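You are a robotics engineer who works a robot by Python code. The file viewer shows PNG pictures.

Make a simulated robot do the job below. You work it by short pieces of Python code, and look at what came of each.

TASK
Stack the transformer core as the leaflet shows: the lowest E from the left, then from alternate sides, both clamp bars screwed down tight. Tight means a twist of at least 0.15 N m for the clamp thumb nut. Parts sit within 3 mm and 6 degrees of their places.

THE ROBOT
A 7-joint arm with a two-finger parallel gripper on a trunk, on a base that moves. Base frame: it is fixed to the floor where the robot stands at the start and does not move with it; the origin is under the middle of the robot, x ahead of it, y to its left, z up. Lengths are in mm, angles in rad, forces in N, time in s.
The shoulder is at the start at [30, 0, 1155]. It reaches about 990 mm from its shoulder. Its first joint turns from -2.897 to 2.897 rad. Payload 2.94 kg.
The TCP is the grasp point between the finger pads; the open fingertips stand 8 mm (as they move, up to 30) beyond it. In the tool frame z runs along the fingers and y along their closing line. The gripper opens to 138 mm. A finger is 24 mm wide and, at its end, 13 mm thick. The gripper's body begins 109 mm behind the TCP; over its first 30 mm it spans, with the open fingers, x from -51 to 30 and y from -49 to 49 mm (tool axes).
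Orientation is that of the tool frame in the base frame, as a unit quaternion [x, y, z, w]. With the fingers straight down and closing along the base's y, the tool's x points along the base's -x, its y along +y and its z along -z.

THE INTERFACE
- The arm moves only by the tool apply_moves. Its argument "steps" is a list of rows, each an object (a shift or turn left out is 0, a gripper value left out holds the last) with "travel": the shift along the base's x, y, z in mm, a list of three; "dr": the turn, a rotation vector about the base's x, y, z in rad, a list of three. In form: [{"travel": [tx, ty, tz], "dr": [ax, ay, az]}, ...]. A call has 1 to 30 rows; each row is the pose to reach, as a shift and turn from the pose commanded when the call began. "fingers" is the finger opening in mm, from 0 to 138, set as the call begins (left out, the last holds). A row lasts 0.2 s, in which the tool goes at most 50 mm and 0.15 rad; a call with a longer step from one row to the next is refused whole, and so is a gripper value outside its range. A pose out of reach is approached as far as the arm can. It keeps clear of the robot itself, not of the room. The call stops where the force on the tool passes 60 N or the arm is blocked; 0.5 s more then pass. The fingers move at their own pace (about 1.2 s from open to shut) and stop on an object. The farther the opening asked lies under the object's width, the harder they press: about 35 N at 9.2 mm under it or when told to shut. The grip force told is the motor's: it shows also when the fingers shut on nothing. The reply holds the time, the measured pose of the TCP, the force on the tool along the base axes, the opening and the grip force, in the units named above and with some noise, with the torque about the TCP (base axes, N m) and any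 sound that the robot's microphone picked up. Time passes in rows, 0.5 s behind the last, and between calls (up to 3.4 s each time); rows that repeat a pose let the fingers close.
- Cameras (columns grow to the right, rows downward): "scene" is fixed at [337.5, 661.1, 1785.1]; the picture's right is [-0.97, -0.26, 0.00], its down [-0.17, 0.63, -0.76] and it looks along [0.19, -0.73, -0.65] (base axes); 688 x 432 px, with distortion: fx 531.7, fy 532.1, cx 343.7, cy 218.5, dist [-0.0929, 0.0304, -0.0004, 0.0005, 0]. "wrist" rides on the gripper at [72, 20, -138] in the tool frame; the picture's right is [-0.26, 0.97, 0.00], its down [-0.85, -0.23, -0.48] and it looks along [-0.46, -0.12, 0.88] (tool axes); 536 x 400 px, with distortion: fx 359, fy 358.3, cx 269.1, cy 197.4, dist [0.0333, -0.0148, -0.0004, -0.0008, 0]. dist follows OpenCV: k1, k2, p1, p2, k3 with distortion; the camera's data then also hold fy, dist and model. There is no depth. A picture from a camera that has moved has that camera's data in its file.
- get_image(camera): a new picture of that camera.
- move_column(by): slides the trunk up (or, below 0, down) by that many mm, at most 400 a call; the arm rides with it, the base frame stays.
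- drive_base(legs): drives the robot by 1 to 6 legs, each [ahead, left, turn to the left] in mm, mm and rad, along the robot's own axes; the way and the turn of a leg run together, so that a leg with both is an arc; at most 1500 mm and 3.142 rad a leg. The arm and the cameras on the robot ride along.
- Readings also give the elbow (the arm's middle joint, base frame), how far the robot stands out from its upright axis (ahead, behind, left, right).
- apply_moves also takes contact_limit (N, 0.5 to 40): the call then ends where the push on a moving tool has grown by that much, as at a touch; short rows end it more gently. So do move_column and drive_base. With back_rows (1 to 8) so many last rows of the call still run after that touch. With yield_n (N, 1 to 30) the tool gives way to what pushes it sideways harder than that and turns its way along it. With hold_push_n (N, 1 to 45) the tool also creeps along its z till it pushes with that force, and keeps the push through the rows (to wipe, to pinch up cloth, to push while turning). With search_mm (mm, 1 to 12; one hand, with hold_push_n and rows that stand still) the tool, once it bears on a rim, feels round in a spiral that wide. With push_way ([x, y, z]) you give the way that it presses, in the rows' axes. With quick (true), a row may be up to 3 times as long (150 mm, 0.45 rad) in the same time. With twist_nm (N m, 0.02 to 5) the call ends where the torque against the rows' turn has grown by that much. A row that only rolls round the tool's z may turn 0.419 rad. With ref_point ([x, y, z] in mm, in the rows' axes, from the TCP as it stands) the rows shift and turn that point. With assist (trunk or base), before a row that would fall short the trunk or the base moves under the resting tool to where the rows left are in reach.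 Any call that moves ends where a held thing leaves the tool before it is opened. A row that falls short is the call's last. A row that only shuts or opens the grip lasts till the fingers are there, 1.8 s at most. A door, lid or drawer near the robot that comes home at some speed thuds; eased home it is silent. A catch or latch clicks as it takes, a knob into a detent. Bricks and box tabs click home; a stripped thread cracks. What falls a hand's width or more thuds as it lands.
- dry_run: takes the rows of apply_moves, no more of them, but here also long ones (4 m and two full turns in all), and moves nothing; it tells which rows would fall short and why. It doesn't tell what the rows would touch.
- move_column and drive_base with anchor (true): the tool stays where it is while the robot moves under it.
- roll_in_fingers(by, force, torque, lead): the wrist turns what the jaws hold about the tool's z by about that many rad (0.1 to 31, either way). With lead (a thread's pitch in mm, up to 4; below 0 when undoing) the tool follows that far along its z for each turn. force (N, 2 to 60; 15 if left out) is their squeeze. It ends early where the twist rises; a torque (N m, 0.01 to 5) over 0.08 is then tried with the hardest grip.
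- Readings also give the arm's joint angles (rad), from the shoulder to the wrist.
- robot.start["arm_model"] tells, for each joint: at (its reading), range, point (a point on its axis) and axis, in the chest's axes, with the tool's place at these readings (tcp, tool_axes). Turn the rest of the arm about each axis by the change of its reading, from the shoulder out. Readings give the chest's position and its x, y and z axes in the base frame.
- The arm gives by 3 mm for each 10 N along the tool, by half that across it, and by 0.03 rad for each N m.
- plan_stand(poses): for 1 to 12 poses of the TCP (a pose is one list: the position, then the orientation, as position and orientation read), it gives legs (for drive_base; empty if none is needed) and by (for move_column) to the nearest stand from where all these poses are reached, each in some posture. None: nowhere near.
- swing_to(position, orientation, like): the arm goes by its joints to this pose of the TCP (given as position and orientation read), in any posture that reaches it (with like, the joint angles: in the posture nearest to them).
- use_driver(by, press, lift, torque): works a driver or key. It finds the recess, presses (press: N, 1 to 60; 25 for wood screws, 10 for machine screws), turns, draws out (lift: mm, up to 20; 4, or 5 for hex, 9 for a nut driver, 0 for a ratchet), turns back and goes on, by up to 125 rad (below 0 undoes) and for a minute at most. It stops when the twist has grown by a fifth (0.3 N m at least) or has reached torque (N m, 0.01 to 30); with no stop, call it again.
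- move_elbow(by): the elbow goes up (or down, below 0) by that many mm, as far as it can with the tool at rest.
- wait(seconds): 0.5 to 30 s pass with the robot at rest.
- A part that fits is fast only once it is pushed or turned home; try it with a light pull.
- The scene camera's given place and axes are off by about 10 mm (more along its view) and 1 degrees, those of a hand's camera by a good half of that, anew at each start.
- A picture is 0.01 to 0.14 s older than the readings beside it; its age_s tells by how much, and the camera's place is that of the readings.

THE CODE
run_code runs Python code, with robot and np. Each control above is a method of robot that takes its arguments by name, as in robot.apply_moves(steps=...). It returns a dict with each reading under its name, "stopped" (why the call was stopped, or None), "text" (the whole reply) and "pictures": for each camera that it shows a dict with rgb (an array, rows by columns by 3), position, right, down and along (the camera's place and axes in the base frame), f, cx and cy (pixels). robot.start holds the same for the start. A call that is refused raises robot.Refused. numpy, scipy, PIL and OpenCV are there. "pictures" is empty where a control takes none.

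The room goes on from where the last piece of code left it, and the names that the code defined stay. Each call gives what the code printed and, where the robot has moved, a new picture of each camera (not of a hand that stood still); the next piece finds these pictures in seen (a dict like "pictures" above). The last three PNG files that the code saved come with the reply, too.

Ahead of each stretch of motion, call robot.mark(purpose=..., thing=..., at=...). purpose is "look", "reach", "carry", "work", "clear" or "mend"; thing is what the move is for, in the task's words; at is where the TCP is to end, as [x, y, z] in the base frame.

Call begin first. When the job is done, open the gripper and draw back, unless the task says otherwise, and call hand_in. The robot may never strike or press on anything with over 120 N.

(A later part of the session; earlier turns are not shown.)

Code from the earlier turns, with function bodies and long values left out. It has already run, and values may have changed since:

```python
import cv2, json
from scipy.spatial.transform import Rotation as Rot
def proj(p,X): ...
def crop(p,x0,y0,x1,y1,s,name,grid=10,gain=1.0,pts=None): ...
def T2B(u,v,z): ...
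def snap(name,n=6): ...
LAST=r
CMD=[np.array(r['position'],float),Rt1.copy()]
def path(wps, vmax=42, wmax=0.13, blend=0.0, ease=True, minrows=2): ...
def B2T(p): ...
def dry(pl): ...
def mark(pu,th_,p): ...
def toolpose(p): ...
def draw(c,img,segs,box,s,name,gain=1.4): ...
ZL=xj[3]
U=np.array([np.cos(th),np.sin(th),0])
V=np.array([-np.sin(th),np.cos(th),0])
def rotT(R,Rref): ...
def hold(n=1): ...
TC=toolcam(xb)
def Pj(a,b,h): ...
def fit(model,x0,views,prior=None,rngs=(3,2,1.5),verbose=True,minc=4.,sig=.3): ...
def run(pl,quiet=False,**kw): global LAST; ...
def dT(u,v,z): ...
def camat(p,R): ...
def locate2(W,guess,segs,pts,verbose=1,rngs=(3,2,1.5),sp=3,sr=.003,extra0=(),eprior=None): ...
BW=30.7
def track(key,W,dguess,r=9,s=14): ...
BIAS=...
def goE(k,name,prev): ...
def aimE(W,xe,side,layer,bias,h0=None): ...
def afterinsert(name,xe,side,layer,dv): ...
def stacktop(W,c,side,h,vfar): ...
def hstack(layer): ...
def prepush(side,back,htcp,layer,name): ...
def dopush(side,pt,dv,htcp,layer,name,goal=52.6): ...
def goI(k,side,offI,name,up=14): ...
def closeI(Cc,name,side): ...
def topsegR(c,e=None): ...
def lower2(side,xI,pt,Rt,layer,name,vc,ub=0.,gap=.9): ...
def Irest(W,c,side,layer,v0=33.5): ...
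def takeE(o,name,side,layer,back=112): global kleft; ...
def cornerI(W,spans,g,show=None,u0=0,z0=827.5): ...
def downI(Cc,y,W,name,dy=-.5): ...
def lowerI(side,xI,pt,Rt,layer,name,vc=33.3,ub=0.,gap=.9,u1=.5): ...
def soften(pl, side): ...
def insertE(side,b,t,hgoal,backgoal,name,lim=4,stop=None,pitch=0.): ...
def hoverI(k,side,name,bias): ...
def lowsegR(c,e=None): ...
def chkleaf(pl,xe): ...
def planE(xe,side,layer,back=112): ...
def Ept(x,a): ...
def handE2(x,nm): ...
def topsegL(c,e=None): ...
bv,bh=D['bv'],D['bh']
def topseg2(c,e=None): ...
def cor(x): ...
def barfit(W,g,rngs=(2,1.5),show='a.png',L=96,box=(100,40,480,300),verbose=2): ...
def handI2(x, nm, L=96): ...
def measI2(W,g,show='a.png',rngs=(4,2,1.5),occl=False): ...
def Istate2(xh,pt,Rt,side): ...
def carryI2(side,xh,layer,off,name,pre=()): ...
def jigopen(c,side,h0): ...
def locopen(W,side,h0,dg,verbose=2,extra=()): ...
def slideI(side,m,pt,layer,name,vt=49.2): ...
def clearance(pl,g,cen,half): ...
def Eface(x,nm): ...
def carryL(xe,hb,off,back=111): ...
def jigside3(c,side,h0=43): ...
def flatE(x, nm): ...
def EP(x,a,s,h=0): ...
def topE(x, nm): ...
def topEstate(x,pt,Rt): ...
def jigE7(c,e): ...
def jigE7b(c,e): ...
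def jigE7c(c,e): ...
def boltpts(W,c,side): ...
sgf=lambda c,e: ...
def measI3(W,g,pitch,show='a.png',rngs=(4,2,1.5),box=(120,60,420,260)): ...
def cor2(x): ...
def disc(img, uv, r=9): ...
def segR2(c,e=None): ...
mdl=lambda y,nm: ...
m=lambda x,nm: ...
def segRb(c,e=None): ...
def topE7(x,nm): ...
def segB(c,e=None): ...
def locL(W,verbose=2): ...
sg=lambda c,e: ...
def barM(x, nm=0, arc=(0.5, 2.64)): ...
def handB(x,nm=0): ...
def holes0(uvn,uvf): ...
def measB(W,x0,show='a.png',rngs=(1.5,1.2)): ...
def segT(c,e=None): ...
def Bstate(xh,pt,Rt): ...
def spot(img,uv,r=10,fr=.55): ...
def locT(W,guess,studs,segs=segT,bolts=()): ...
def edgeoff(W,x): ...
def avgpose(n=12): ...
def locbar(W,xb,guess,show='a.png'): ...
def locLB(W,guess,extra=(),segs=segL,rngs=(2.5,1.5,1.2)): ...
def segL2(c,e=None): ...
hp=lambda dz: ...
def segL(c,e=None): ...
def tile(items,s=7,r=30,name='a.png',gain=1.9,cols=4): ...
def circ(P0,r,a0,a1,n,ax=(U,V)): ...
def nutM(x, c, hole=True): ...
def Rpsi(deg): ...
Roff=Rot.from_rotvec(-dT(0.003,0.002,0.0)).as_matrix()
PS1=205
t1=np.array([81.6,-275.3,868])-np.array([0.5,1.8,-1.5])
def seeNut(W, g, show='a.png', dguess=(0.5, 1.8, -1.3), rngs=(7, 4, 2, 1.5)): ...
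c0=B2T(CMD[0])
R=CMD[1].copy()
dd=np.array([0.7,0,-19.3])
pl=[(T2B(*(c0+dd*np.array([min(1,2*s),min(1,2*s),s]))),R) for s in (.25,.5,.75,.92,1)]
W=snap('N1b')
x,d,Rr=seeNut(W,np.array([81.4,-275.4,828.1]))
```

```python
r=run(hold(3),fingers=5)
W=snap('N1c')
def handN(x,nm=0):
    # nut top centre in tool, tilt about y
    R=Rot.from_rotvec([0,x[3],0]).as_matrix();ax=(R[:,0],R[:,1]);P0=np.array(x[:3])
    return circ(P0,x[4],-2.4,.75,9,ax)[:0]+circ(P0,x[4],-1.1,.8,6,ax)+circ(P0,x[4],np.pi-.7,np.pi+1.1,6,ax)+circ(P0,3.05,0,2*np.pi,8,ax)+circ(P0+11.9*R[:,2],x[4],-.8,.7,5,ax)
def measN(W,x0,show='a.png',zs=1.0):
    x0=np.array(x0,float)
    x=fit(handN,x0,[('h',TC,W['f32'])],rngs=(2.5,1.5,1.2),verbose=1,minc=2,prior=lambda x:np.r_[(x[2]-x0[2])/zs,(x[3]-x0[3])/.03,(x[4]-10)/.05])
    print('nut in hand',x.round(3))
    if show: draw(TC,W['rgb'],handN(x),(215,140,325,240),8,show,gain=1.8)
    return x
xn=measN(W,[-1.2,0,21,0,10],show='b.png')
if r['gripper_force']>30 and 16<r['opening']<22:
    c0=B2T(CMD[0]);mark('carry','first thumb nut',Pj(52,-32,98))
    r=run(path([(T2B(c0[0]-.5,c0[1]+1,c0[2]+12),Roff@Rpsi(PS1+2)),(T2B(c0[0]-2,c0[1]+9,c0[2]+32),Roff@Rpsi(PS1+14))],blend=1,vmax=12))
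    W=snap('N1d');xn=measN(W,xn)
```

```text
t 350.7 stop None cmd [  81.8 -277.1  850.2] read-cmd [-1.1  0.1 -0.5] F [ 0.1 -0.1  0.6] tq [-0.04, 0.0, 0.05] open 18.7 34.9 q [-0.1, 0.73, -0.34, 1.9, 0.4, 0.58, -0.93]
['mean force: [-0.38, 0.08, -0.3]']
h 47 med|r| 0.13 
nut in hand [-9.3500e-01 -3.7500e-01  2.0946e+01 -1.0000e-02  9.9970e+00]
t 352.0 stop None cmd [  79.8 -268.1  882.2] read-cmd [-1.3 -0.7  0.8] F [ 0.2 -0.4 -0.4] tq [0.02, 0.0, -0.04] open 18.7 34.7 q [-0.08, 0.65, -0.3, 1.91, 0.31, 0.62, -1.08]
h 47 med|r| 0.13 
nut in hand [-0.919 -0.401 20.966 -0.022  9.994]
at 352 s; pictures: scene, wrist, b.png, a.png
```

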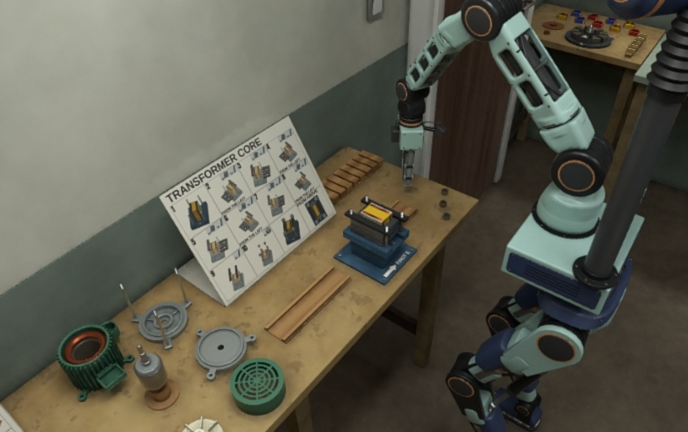

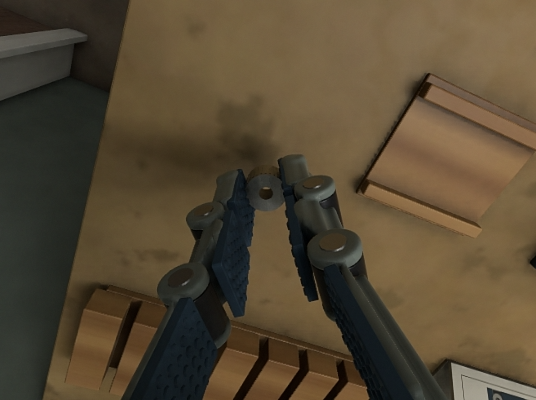

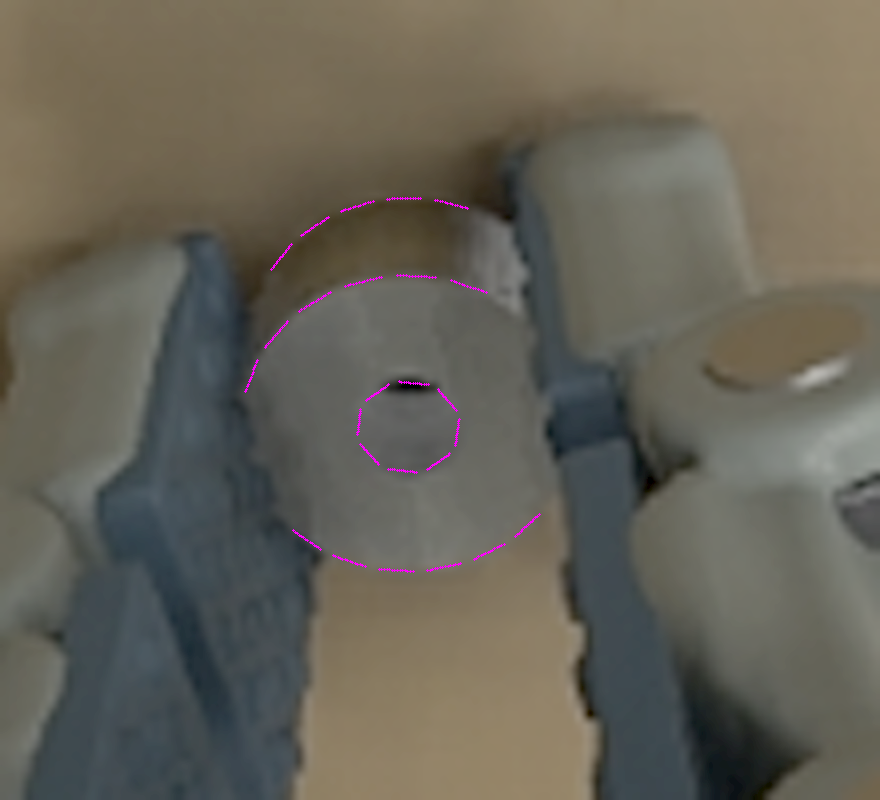

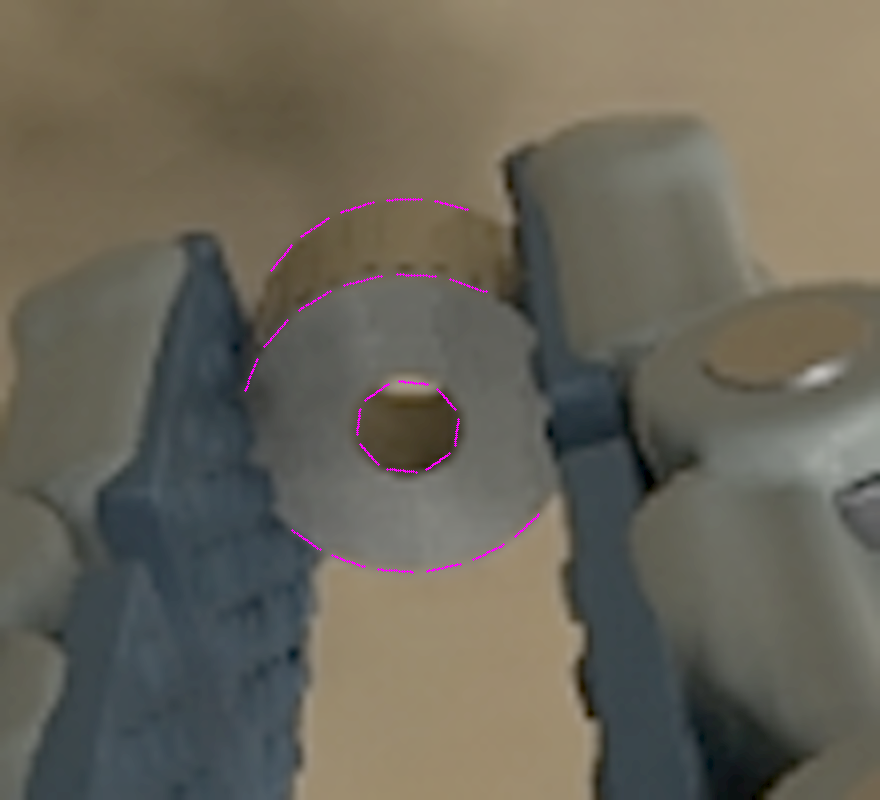

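```python
def nutpose(xn,uv,hb,psi,off):
    R=Rpsi(psi);p=T2B(uv[0],uv[1],ZL+hb)-R@np.array([xn[0],xn[1],xn[2]+11.9]);return B2T(p)-np.array(off)
xn1=xn.copy();PS=325
tg=nutpose(xn,(52,-32),65.45+6,PS,(0.3,2.2,-0.8));print(tg)
pl=path([(T2B(72,-205,945),Rpsi(255)),(T2B(60,-110,1003),Rpsi(295)),(T2B(tg[0]+1,tg[1]-14,1015),Roff@Rpsi(PS-3)),(T2B(tg[0],tg[1],1011),Roff@Rpsi(PS)),(T2B(*tg),Roff@Rpsi(PS))],blend=1,vmax=17)
print(np.array([B2T(p[0]) for p in pl]).round(1));dry(pl)
r=run(pl)
W=snap('N1e');xn=measN(W,xn1,show=None)
crop(W,100,60,460,400,3,'b.png',gain=1.5,grid=20)
```

```text
[  52.22314794  -35.05545828 1006.04697527]
[[  79.2 -262.8  888.5]
 [  78.  -253.2  899.6]
 [  76.6 -242.   911.5]
 [  75.2 -230.6  922.9]
 [  73.7 -218.7  933.7]
 [  72.2 -206.5  943.8]
 [  70.6 -193.9  953.7]
 [  68.9 -180.9  963.6]
 [  67.2 -167.4  973.3]
 [  65.4 -153.7  982.4]
 [  63.6 -139.6  990.6]
 [  61.8 -125.2  997.5]
 [  60.1 -110.5 1002.9]
 [  58.2  -95.3 1007.2]
 [  56.4  -79.3 1011.2]
 [  54.6  -63.2 1014.1]
 [  53.1  -47.2 1014.9]
 [  52.2  -35.1 1011.3]
 [  52.2  -35.1 1006. ]]
every row is in reach
t 356.2 stop None cmd [  52.2  -35.1 1006. ] read-cmd [-0.5 -1.1  0.3] F [ 0.7 -0.4  0.3] tq [0.02, -0.04, 0.04] open 18.7 34.7 q [-0.25, 0.39, 0.13, 1.86, -0.06, 0.89, -2.12]
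h 49 med|r| 0.13 
nut in hand [-0.733 -0.309 20.491 -0.023 10.014]
at 356 s; pictures: scene, wrist, b.png
```

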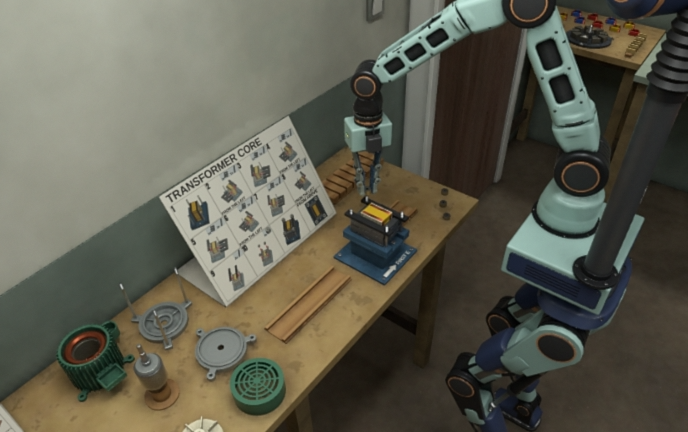

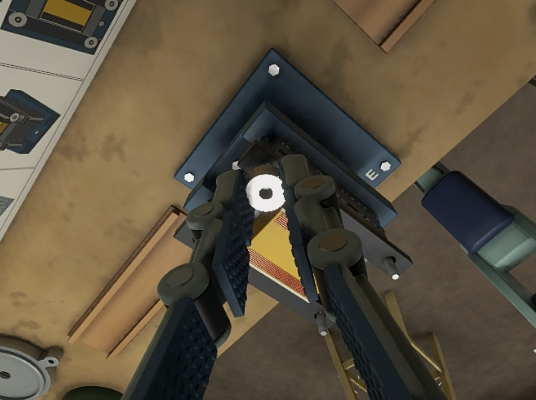

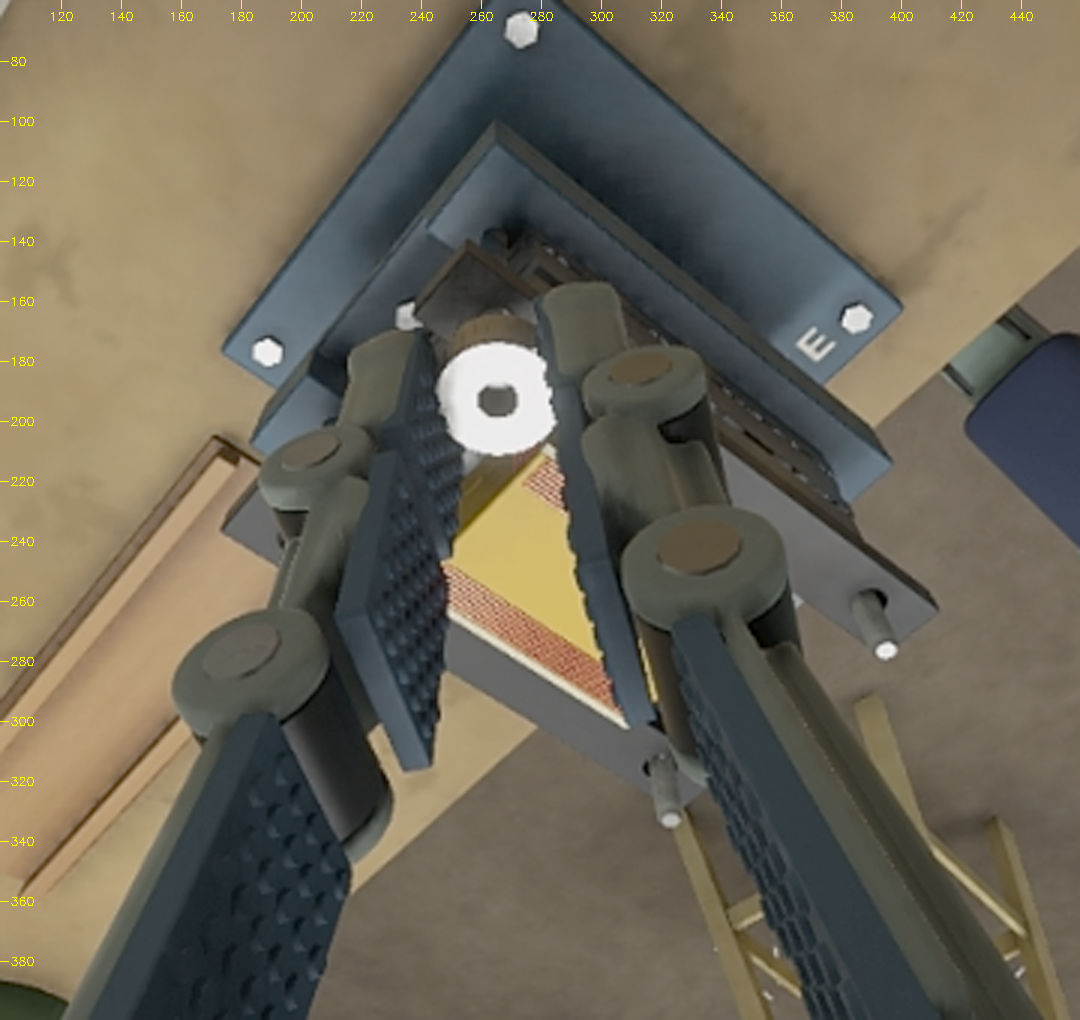

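```python
def fingermask(W):
    # pixels covered by the fingers (and nut) at a narrow opening
    m=np.zeros((400,536),np.uint8)
    cv2.fillPoly(m,[np.array([(120,400),(152,285),(178,222),(205,165),(243,158),(275,148),(312,145),(343,180),(372,245),(460,400),(335,400),(308,305),(284,212),(256,212),(252,300),(215,400)],np.int32)],1)
    return m
FM=fingermask(W)
def visible(c,segs,mask,occl=()):
    out=[]
    for s in segs:
        A,B=np.array(s[0]),np.array(s[1]);t0,t1=(s[2],s[3]) if len(s)>2 else (.05,.95);ts=np.linspace(t0,t1,40);X=A+ts[:,None]*(B-A);q=proj(c,X)
        ok=np.array([5<a<530 and 5<b<394 and not mask[int(b),int(a)] for a,b in q])
        for lo,hi in occl:
            o=B2T(c['position'])-[0,0,ZL];Xt=B2T(X)-[0,0,ZL];dd=o-Xt
            with np.errstate(divide='ignore',invalid='ignore'):
                ta=(np.array(lo)-Xt)/dd;tb=(np.array(hi)-Xt)/dd
            tn=np.minimum(ta,tb).max(1);tf=np.maximum(ta,tb).min(1);ok&=~((tf>np.maximum(tn,0))&(tf>.03)&(tn<1))
        i=0
        while i<40:
            if ok[i]:
                j=i
                while j+1<40 and ok[j+1]: j+=1
                if np.linalg.norm(q[j]-q[i])>5: out.append((A,B,ts[i],ts[j]))
                i=j
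            i+=1
    return out
OCC=[((-50,-43,0),(50,42,44)),((-68,-42,42),(68,-22,51)),((-68,22,42),(68,42,51)),((-31.5,-23.5,0),(31.5,23.5,58.3))]+[((a-11,b-11,49),(a+11,b+11,66)) for a in(-52,52) for b in(-32,32)]
def segAll(c):
    S=[]
    for s in(-1,1):
        S+=[(Pj(-BW,s*bv,bh),Pj(BW,s*bv,bh),.03,.97),(Pj(-65.7,s*49.5,0),Pj(65.7,s*49.5,0),.02,.98)]
        for a in(-1,1): S+=[(Pj(a*65.7,s*49.5,0),Pj(a*65.7,s*24,0),.05,.95)]
    return S
def locJ(W,guess,studs=(),bolts=(),extra=(),mask=FM,show='a.png',rngs=(2.5,1.5,1.2),box=(130,40,440,360)):
    c=camat(guess,toolpose(W)[1]);P=list(extra)
    for a,b in studs:
        X=Pj(a,b,65.45);P.append((X,spot(W['f32'],proj(c,X)[0],8)))
    for a,b in bolts:
        X=Pj(a,b,-73.7);P.append((X,spot(W['f32'],proj(c,X)[0],10,.45)))
    print([p[1].round(1).tolist() for p in P])
    S=visible(c,segAll(c),mask,OCC)
    pt,Rt,c,e=locate2(W,guess,lambda c,e:S,P,2,rngs=rngs,sp=3,sr=.004)
    if show: draw(c,W['rgb'],S+[(p[0],p[0]+.01*U) for p in P],box,3.2,show,gain=1.5)
    return pt,Rt,c
def Nstate(xn,pt,Rt):
    b=B2T(pt+Rt@np.array([xn[0],xn[1],xn[2]+11.9]))-[0,0,ZL];print('nut bottom',b.round(2),'axis tilt',rotT(Rt,Rpsi(np.degrees(np.arctan2(Rt[:,0]@V,Rt[:,0]@U)))));return b
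pt,Rt,c=locJ(W,toolpose(W)[0]+dT(.8,2.2,-.8),studs=[(-52,-32),(-52,32)],bolts=[(68,-63),(68,63),(-68,-63)])
b=Nstate(xn1,pt,Rt)
```

```text
spot r 2.79; spot r 2.39; spot r 5.41; spot r 4.45; spot r 4.51; [[395.0, 276.5], [323.1, 332.9], [273.5, 69.4], [188.7, 177.2], [385.1, 166.0]]
loc 109 med|r| 0.11 {0: 0.08, 1: -0.32, 2: 0.12, 3: -0.06, 4: -0.02}
pts [[-0.2, 0.1], [0.3, -0.0], [-0.1, 0.5], [0.2, 0.1], [-0.4, -0.1]]
tool [  53.57  -35.69 1006.14] off [ 1.35 -0.64  0.09] rot [ 0.0102  0.0006 -0.0028] vs reading [ 2.11 -1.26  0.07] [ 0.0071  0.0014 -0.0002]
nut bottom [ 53.1  -34.6   72.35] axis tilt [ 0.0072 -0.0014 -0.    ]
at 356 s; pictures: a.png
```

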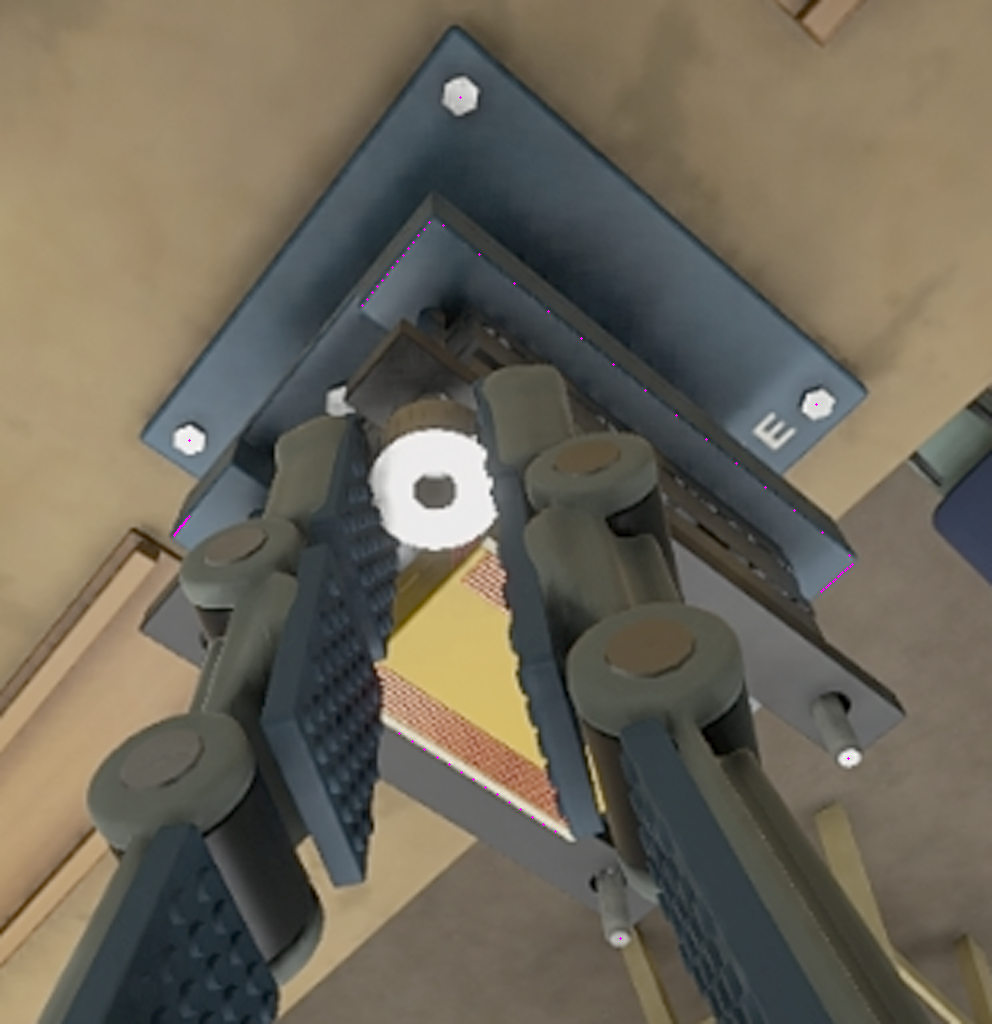

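```python
print(BIAS)
c0=B2T(CMD[0]);R=CMD[1].copy();R2=Rot.from_rotvec(-dT(.005,0,0)).as_matrix()@R
d=np.array([52,-32,68.0])-b
pl=[(T2B(*(c0+d*np.array(s))),R2) for s in [(.6,.6,.2),(1,1,.55),(1,1,1)]]
r=run(pl)
W=snap('N1f')
pt,Rt,c=locJ(W,pt+dT(*d),studs=[(-52,-32),(-52,32)],bolts=[(68,-63),(68,63),(-68,-63)])
b=Nstate(xn1,pt,Rt)
```

```text
{'E': array([-0.55094008,  1.53181756, -0.2       ]), 'L': array([ 1.89944288,  3.75794049, -2.        ]), 'R': array([-0.11837707, -1.57670126, -2.7       ]), 'pL': array([ 2.07273065,  1.84222356, -1.        ]), 'pR': array([ 0.25302819, -0.4312502 , -1.4       ]), 'I': array([ 0.3863665 ,  0.92234534, -0.6       ]), 'hL': array([0.3975478 , 2.76078897, 0.6       ]), 'hR': array([0.88617582, 0.82139663, 0.9       ])}
t 357.1 stop None cmd [  51.1  -32.5 1001.7] read-cmd [ 0.1 -0.3 -0.7] F [ 0.1 -0.1 -0.7] tq [0.01, -0.02, 0.01] open 18.7 34.8 q [-0.25, 0.4, 0.13, 1.86, -0.07, 0.88, -2.11]
spot r 2.88; spot r 2.57; spot r 5.45; spot r 4.46; spot r 4.57; [[400.3, 279.2], [326.4, 337.2], [274.5, 68.6], [188.2, 178.3], [387.8, 166.5]]
loc 111 med|r| 0.13 {0: 0.12, 1: -0.31, 2: 0.02, 3: -0.1, 4: -0.1}
pts [[-0.3, 0.1], [0.2, -0.1], [-0.2, 0.4], [0.3, 0.1], [-0.4, -0.1]]
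tool [  53.29  -33.25 1001.29] off [ 2.17 -0.8  -0.41] rot [ 0.0103  0.0009 -0.0036] vs reading [ 2.23 -0.69 -0.76] [ 0.0035  0.0006 -0.0014]
nut bottom [ 52.81 -32.32  67.5 ] axis tilt [ 0.0023 -0.001  -0.    ]
at 357 s; pictures: scene, wrist, a.png
```

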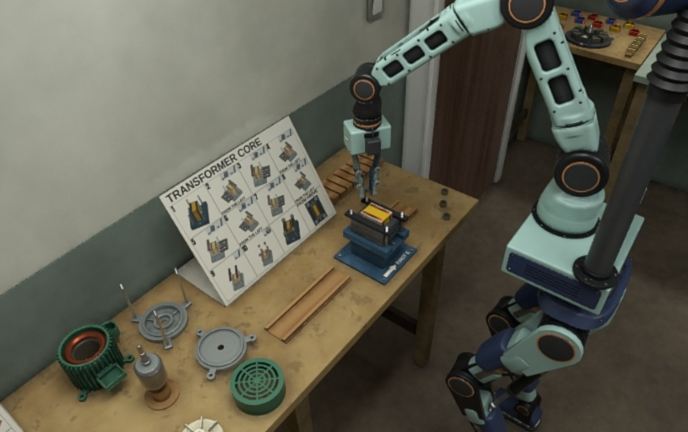

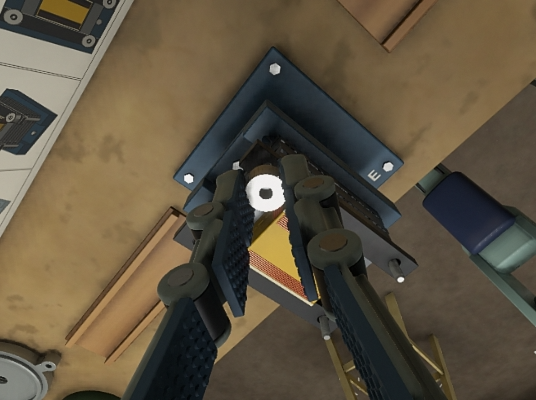

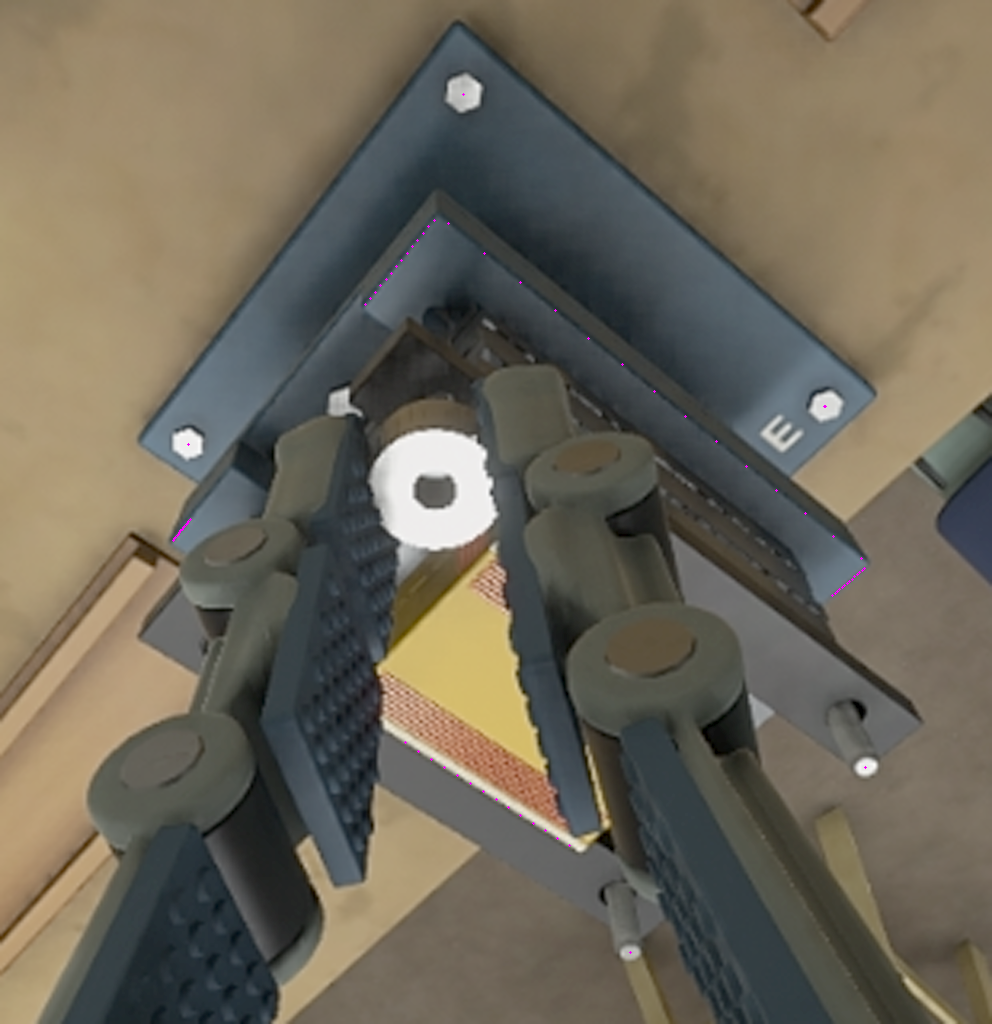

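```python
c0=B2T(CMD[0]);R=CMD[1].copy()
wp=[(-.7,.3,-.6),(-.85,.3,-1.6),(-.85,.3,-2.8),(-.85,.3,-4),(-.85,.3,-5.2),(-.85,.3,-6.4)]
pl=[(T2B(*(c0+np.array(w))),R) for w in wp]
r=run(pl,contact_limit=3)
W=snap('N1g')
pt,Rt,c=locJ(W,pt+dT(-.8,.3,-3),studs=[(-52,-32),(-52,32)],bolts=[(68,-63),(68,63),(-68,-63)],show=None)
xn=measN(W,xn1)
b=Nstate(xn1,pt,Rt)
```

```text
t 358.7 stop stopped in row 6: the force on the tool changed by as much as was asked; the commanded pose now lies on the row's line, as far along as the tool got cmd [ 50.4 -32.7 997.1] read-cmd [0.  1.2 0.7] F [-0.4  0.3  1.4] tq [-0.02, -0.03, 0.0] open 18.7 34.2 q [-0.26, 0.41, 0.13, 1.87, -0.07, 0.87, -2.1]
["stopped in row 6: the force on the tool changed by as much as was asked; the commanded pose now lies on the row's line, as far along as the tool got"]
spot r 2.99; spot r 2.49; spot r 5.53; spot r 4.57; spot r 4.63; [[402.6, 281.9], [327.5, 340.5], [274.8, 68.2], [187.6, 179.1], [389.0, 167.1]]
loc 107 med|r| 0.14 {0: 0.06, 1: 0.18, 2: -0.21, 3: 0.07, 4: -0.11, 5: -0.02}
pts [[-0.3, 0.1], [0.3, -0.2], [-0.2, 0.4], [0.3, 0.1], [-0.3, -0.1]]
tool [ 52.86 -32.47 997.98] off [2.42 0.23 0.89] rot [ 0.0099  0.0007 -0.0037] vs reading [2.48 0.33 0.54] [ 0.0037  0.002  -0.0015]
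h 50 med|r| 0.13 
nut in hand [-6.4300e-01 -2.9000e-01  2.0394e+01 -1.7000e-02  1.0015e+01]
nut bottom [ 52.38 -31.55  64.19] axis tilt [ 0.0019 -0.0013 -0.    ]
at 359 s; pictures: scene, wrist, a.png
```

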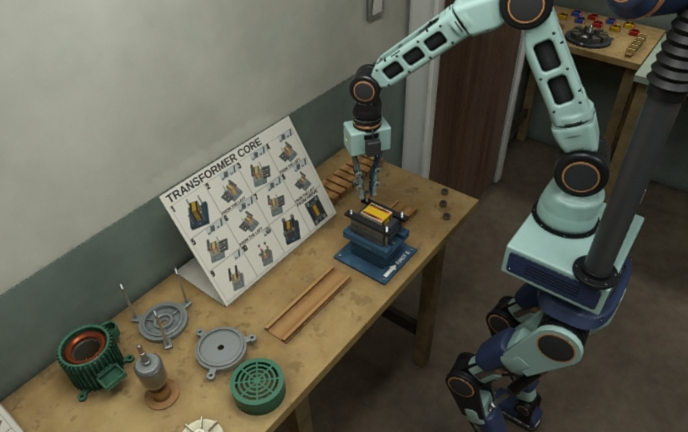

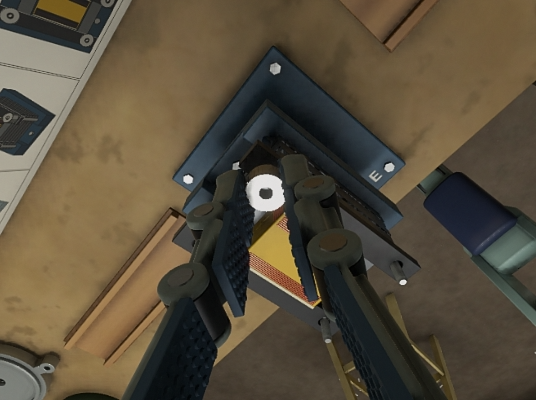

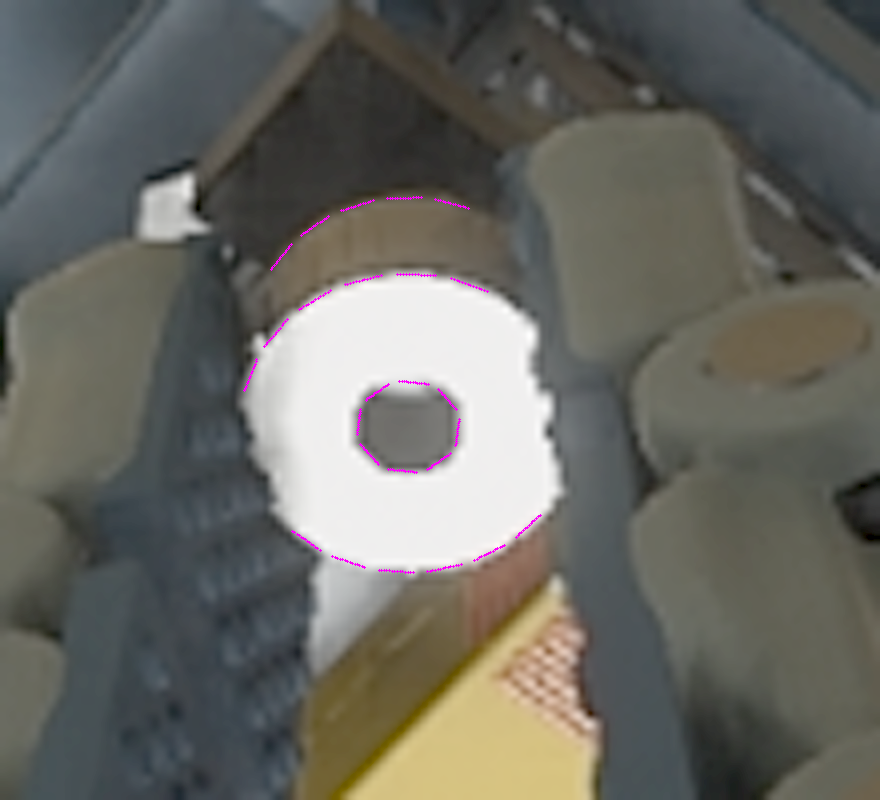

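```python
def rollrows(ang,step=.3,shift=(0,0,0)):
    n=int(np.ceil(abs(ang)/step));z=CMD[1][:,2].copy()
    return [(CMD[0]+dT(*shift)*(i+1)/n,Rot.from_rotvec(z*ang*(i+1)/n).as_matrix()@CMD[1]) for i in range(n)]
def psiof(R): return np.degrees(np.arctan2(R[:,0]@V,R[:,0]@U))%360
mark('work','first thumb nut, screwed down',Pj(52,-32,82))
r=run(rollrows(1.9),hold_push_n=3,twist_nm=.15)
W=snap('N1h');print(psiof(toolpose(W)[1]))
crop(W,100,40,460,380,3,'b.png',gain=1.5,grid=20)
```

```text
t 360.6 stop None cmd [ 51.1 -33.1 994.1] read-cmd [0.2 1.  1.2] F [ 1.9 -2.4 -0.7] tq [-0.08, -0.09, 0.01] open 18.7 34.6 q [-0.55, 0.42, -0.23, 1.87, 0.1, 0.87, -0.34]
215.64086675555998
at 361 s; pictures: scene, wrist, b.png
```

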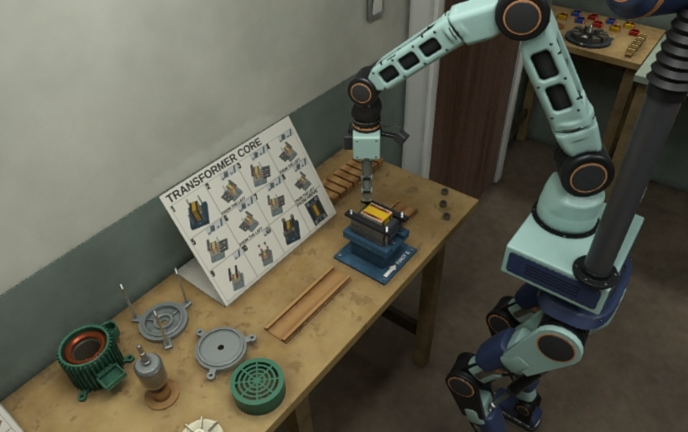

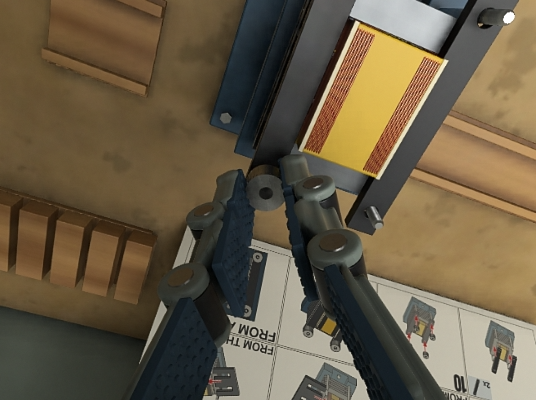

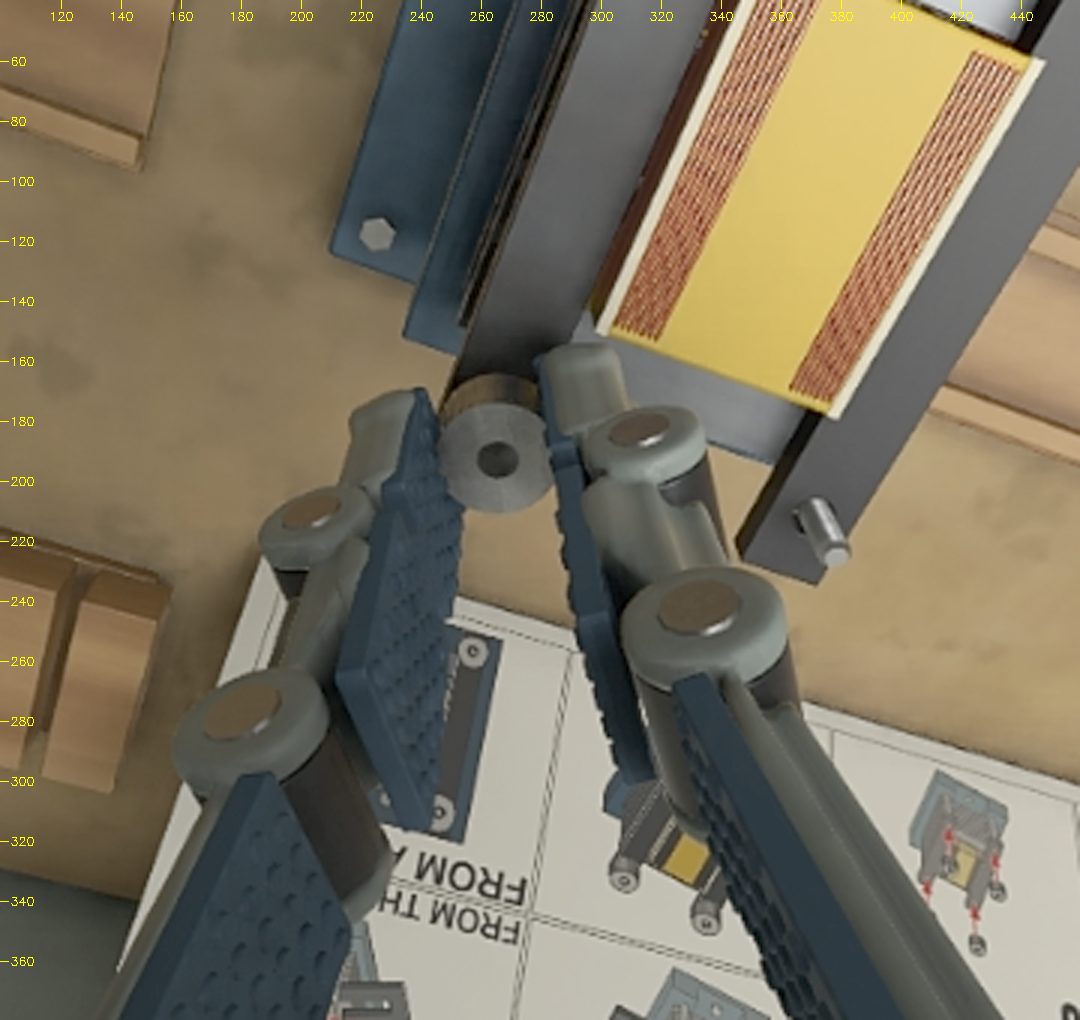

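```python
pt,Rt,c=locJ(W,toolpose(W)[0]+dT(0,0,0),studs=[(-52,32)],extra=[(Pj(52,32,65.45),np.array([378.3,225.3])),(Pj(68,-63,-73.7),np.array([225.3,117.7])),(Pj(BW,bv,bh),np.array([379.3,179.3])),(Pj(BW,-bv,bh),np.array([297.5,149.8]))],box=(180,0,536,260))
xn=measN(W,xn1,show='b.png')
b=Nstate(xn1,pt,Rt)
print(LAST['text'])
```

```text
spot r 5.37; [[378.3, 225.3], [225.3, 117.7], [379.3, 179.3], [297.5, 149.8], [508.4, 17.3]]
loc 171 med|r| 0.14 {0: 0.12, 1: -0.22, 2: -0.2, 3: -0.09}
pts [[0.2, -0.3], [-0.8, -0.4], [-0.4, 0.0], [-0.0, 0.4], [-0.2, -0.2]]
tool [ 50.88 -31.59 993.72] off [-0.22  1.5  -0.34] rot [0.0048 0.0019 0.0094] vs reading [-0.16  1.61 -0.69] [0.0048 0.0019 0.0094]
h 49 med|r| 0.1 
nut in hand [-8.1500e-01 -4.1400e-01  2.0818e+01 -1.1000e-02  9.9960e+00]
nut bottom [ 51.95 -31.64  59.92] axis tilt [-0.0082 -0.003   0.    ]
clock: 360.6
position: [582.3, -338.8, 995.3]
orientation: [-0.112, 0.994, -0.006, 0.0]
wrist_force: [0.8, -2.9, -0.7]
torque: [-0.08, -0.09, 0.01]
opening: 18.7
gripper_force: 34.6
joint angles: [-0.553, 0.419, -0.23, 1.868, 0.105, 0.867, -0.34]
elbow: [293.5, -301.8, 1466.2]
joints allow a turn about the tool's z of: [4.189, -3.665]
trunk travel left (down, up): [-372.0, 82.0]
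robot x, y, heading: [87.8, -310.4, -0.385]
stands out: [516.0, 283.0, 283.0, 283.0]
chest position: [91.4, -314.6, 1152.3]
chest axes: [[0.9262, -0.377, -0.0002], [0.377, 0.9262, 0.0002], [0.0001, -0.0002, 1.0]]
at 361 s; pictures: a.png, b.png
```

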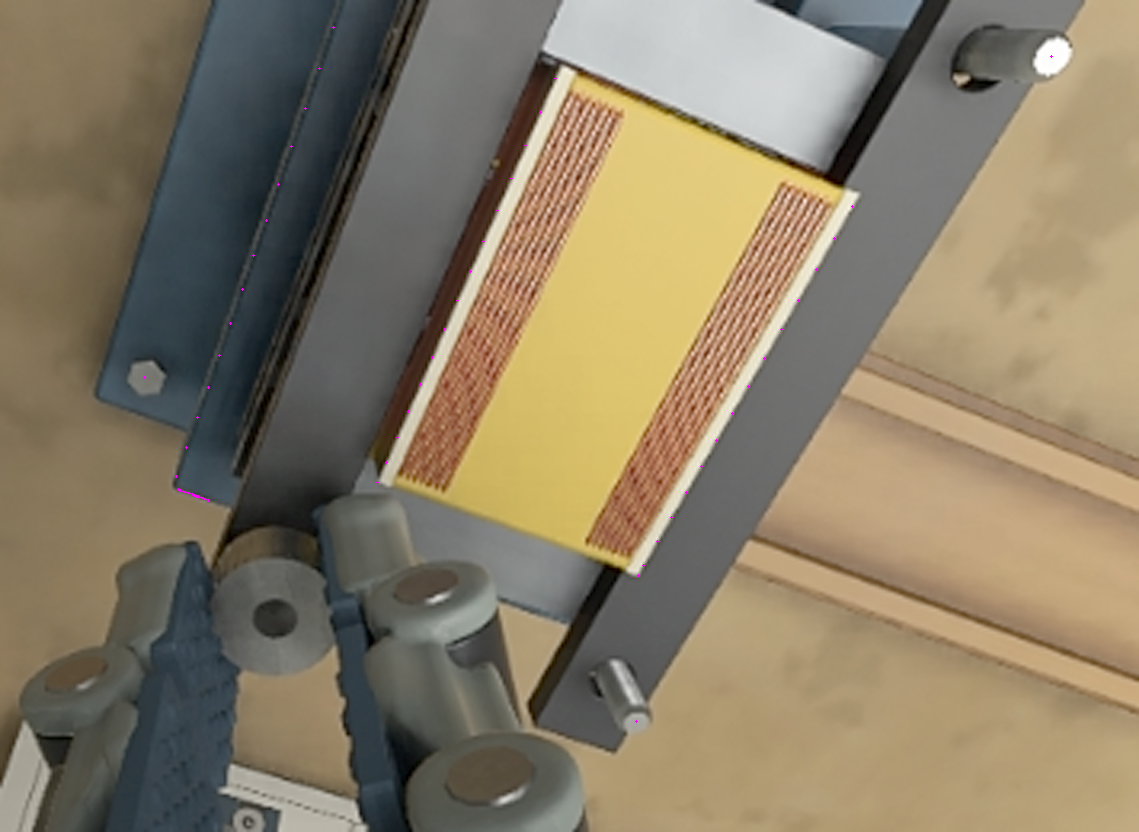

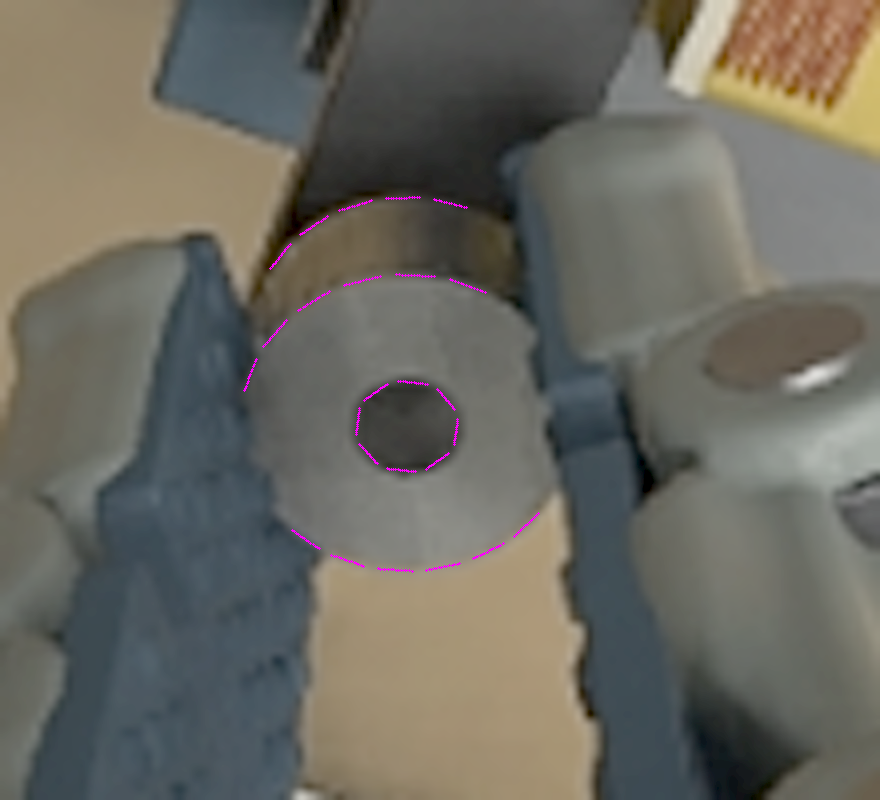

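```python
pt_prev=pt.copy()
r=run(rollrows(1.8,shift=(.2,-.3,0)),hold_push_n=3,twist_nm=.15)
W=snap('N1i');print(psiof(toolpose(W)[1]),B2T(toolpose(W)[0]))
crop(W,60,0,460,380,2.8,'b.png',gain=1.5,grid=20)
```

```text
t 362.3 stop None cmd [ 51.9 -32.8 988.9] read-cmd [-0.6 -0.   0.5] F [ 2.3 -1.6  0.6] tq [-0.02, -0.04, 0.03] open 18.7 34.9 q [-0.84, 0.48, -0.59, 1.88, 0.32, 0.87, 1.28]
112.78258680828071 [ 51.86912908 -32.8883206  989.21693162]
at 362 s; pictures: scene, wrist, b.png
```

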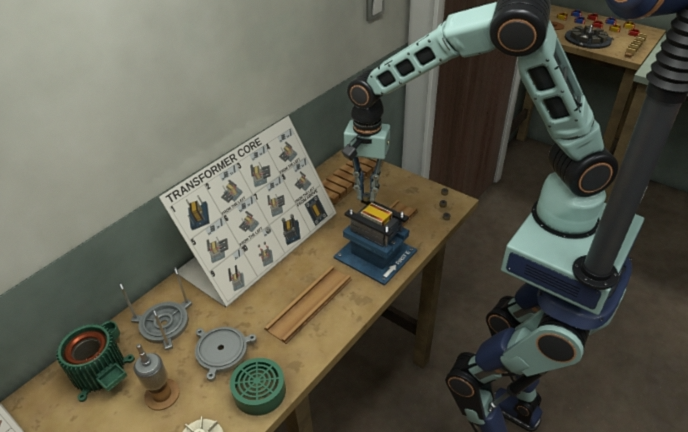

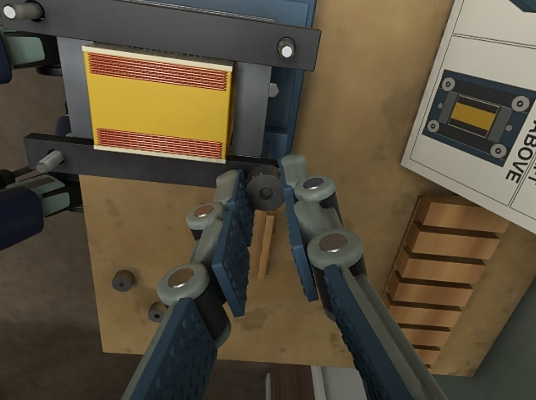

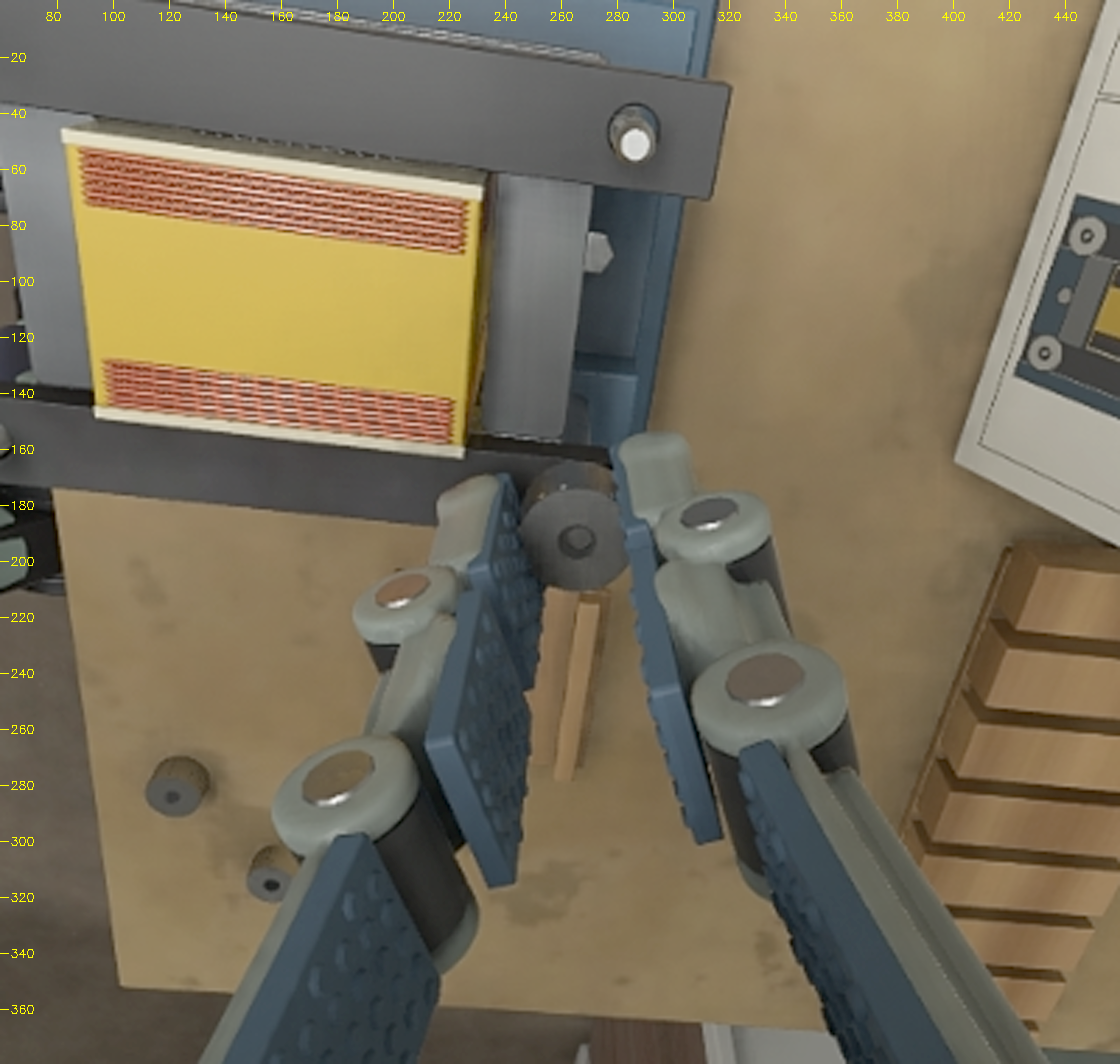

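```python
pt,Rt,c=locJ(W,toolpose(W)[0]+dT(0,2,-.7),studs=[(52,32)],extra=[(Pj(BW,bv,bh),np.array([232.3,65.7])),(Pj(BW,-bv,bh),np.array([225.3,163])),(Pj(-BW,-bv,bh),np.array([94,148.7])),(Pj(-BW,bv,bh),np.array([81.3,45]))],box=(0,0,360,260))
xn=measN(W,xn1,show='b.png')
b=Nstate(xn1,pt,Rt)
crop(W,245,165,290,215,16,'c.png',gain=1.8,grid=5,pts=proj(c,[Pj(52,-32,65.45)]))
```

```text
spot r 5.16; [[232.3, 65.7], [225.3, 163.0], [94.0, 148.7], [81.3, 45.0], [286.5, 51.2]]
loc 114 med|r| 0.09 {0: -0.03, 1: 0.02, 2: -0.09, 3: -0.16}
pts [[0.1, 0.1], [-0.1, 0.2], [-0.1, 0.2], [0.2, 0.2], [-0.3, 0.2]]
tool [ 51.15 -30.47 989.63] off [-0.78  2.32  0.77] rot [-0.0021 -0.002  -0.    ] vs reading [-0.72  2.42  0.42] [-0.0021 -0.002  -0.    ]
h 50 med|r| 0.26 
nut in hand [-9.4900e-01 -3.4600e-01  2.0868e+01 -9.0000e-03  9.9940e+00]
nut bottom [ 51.62 -31.92  55.86] axis tilt [-0.0137 -0.0148  0.0001]
at 362 s; pictures: a.png, b.png, c.png
```

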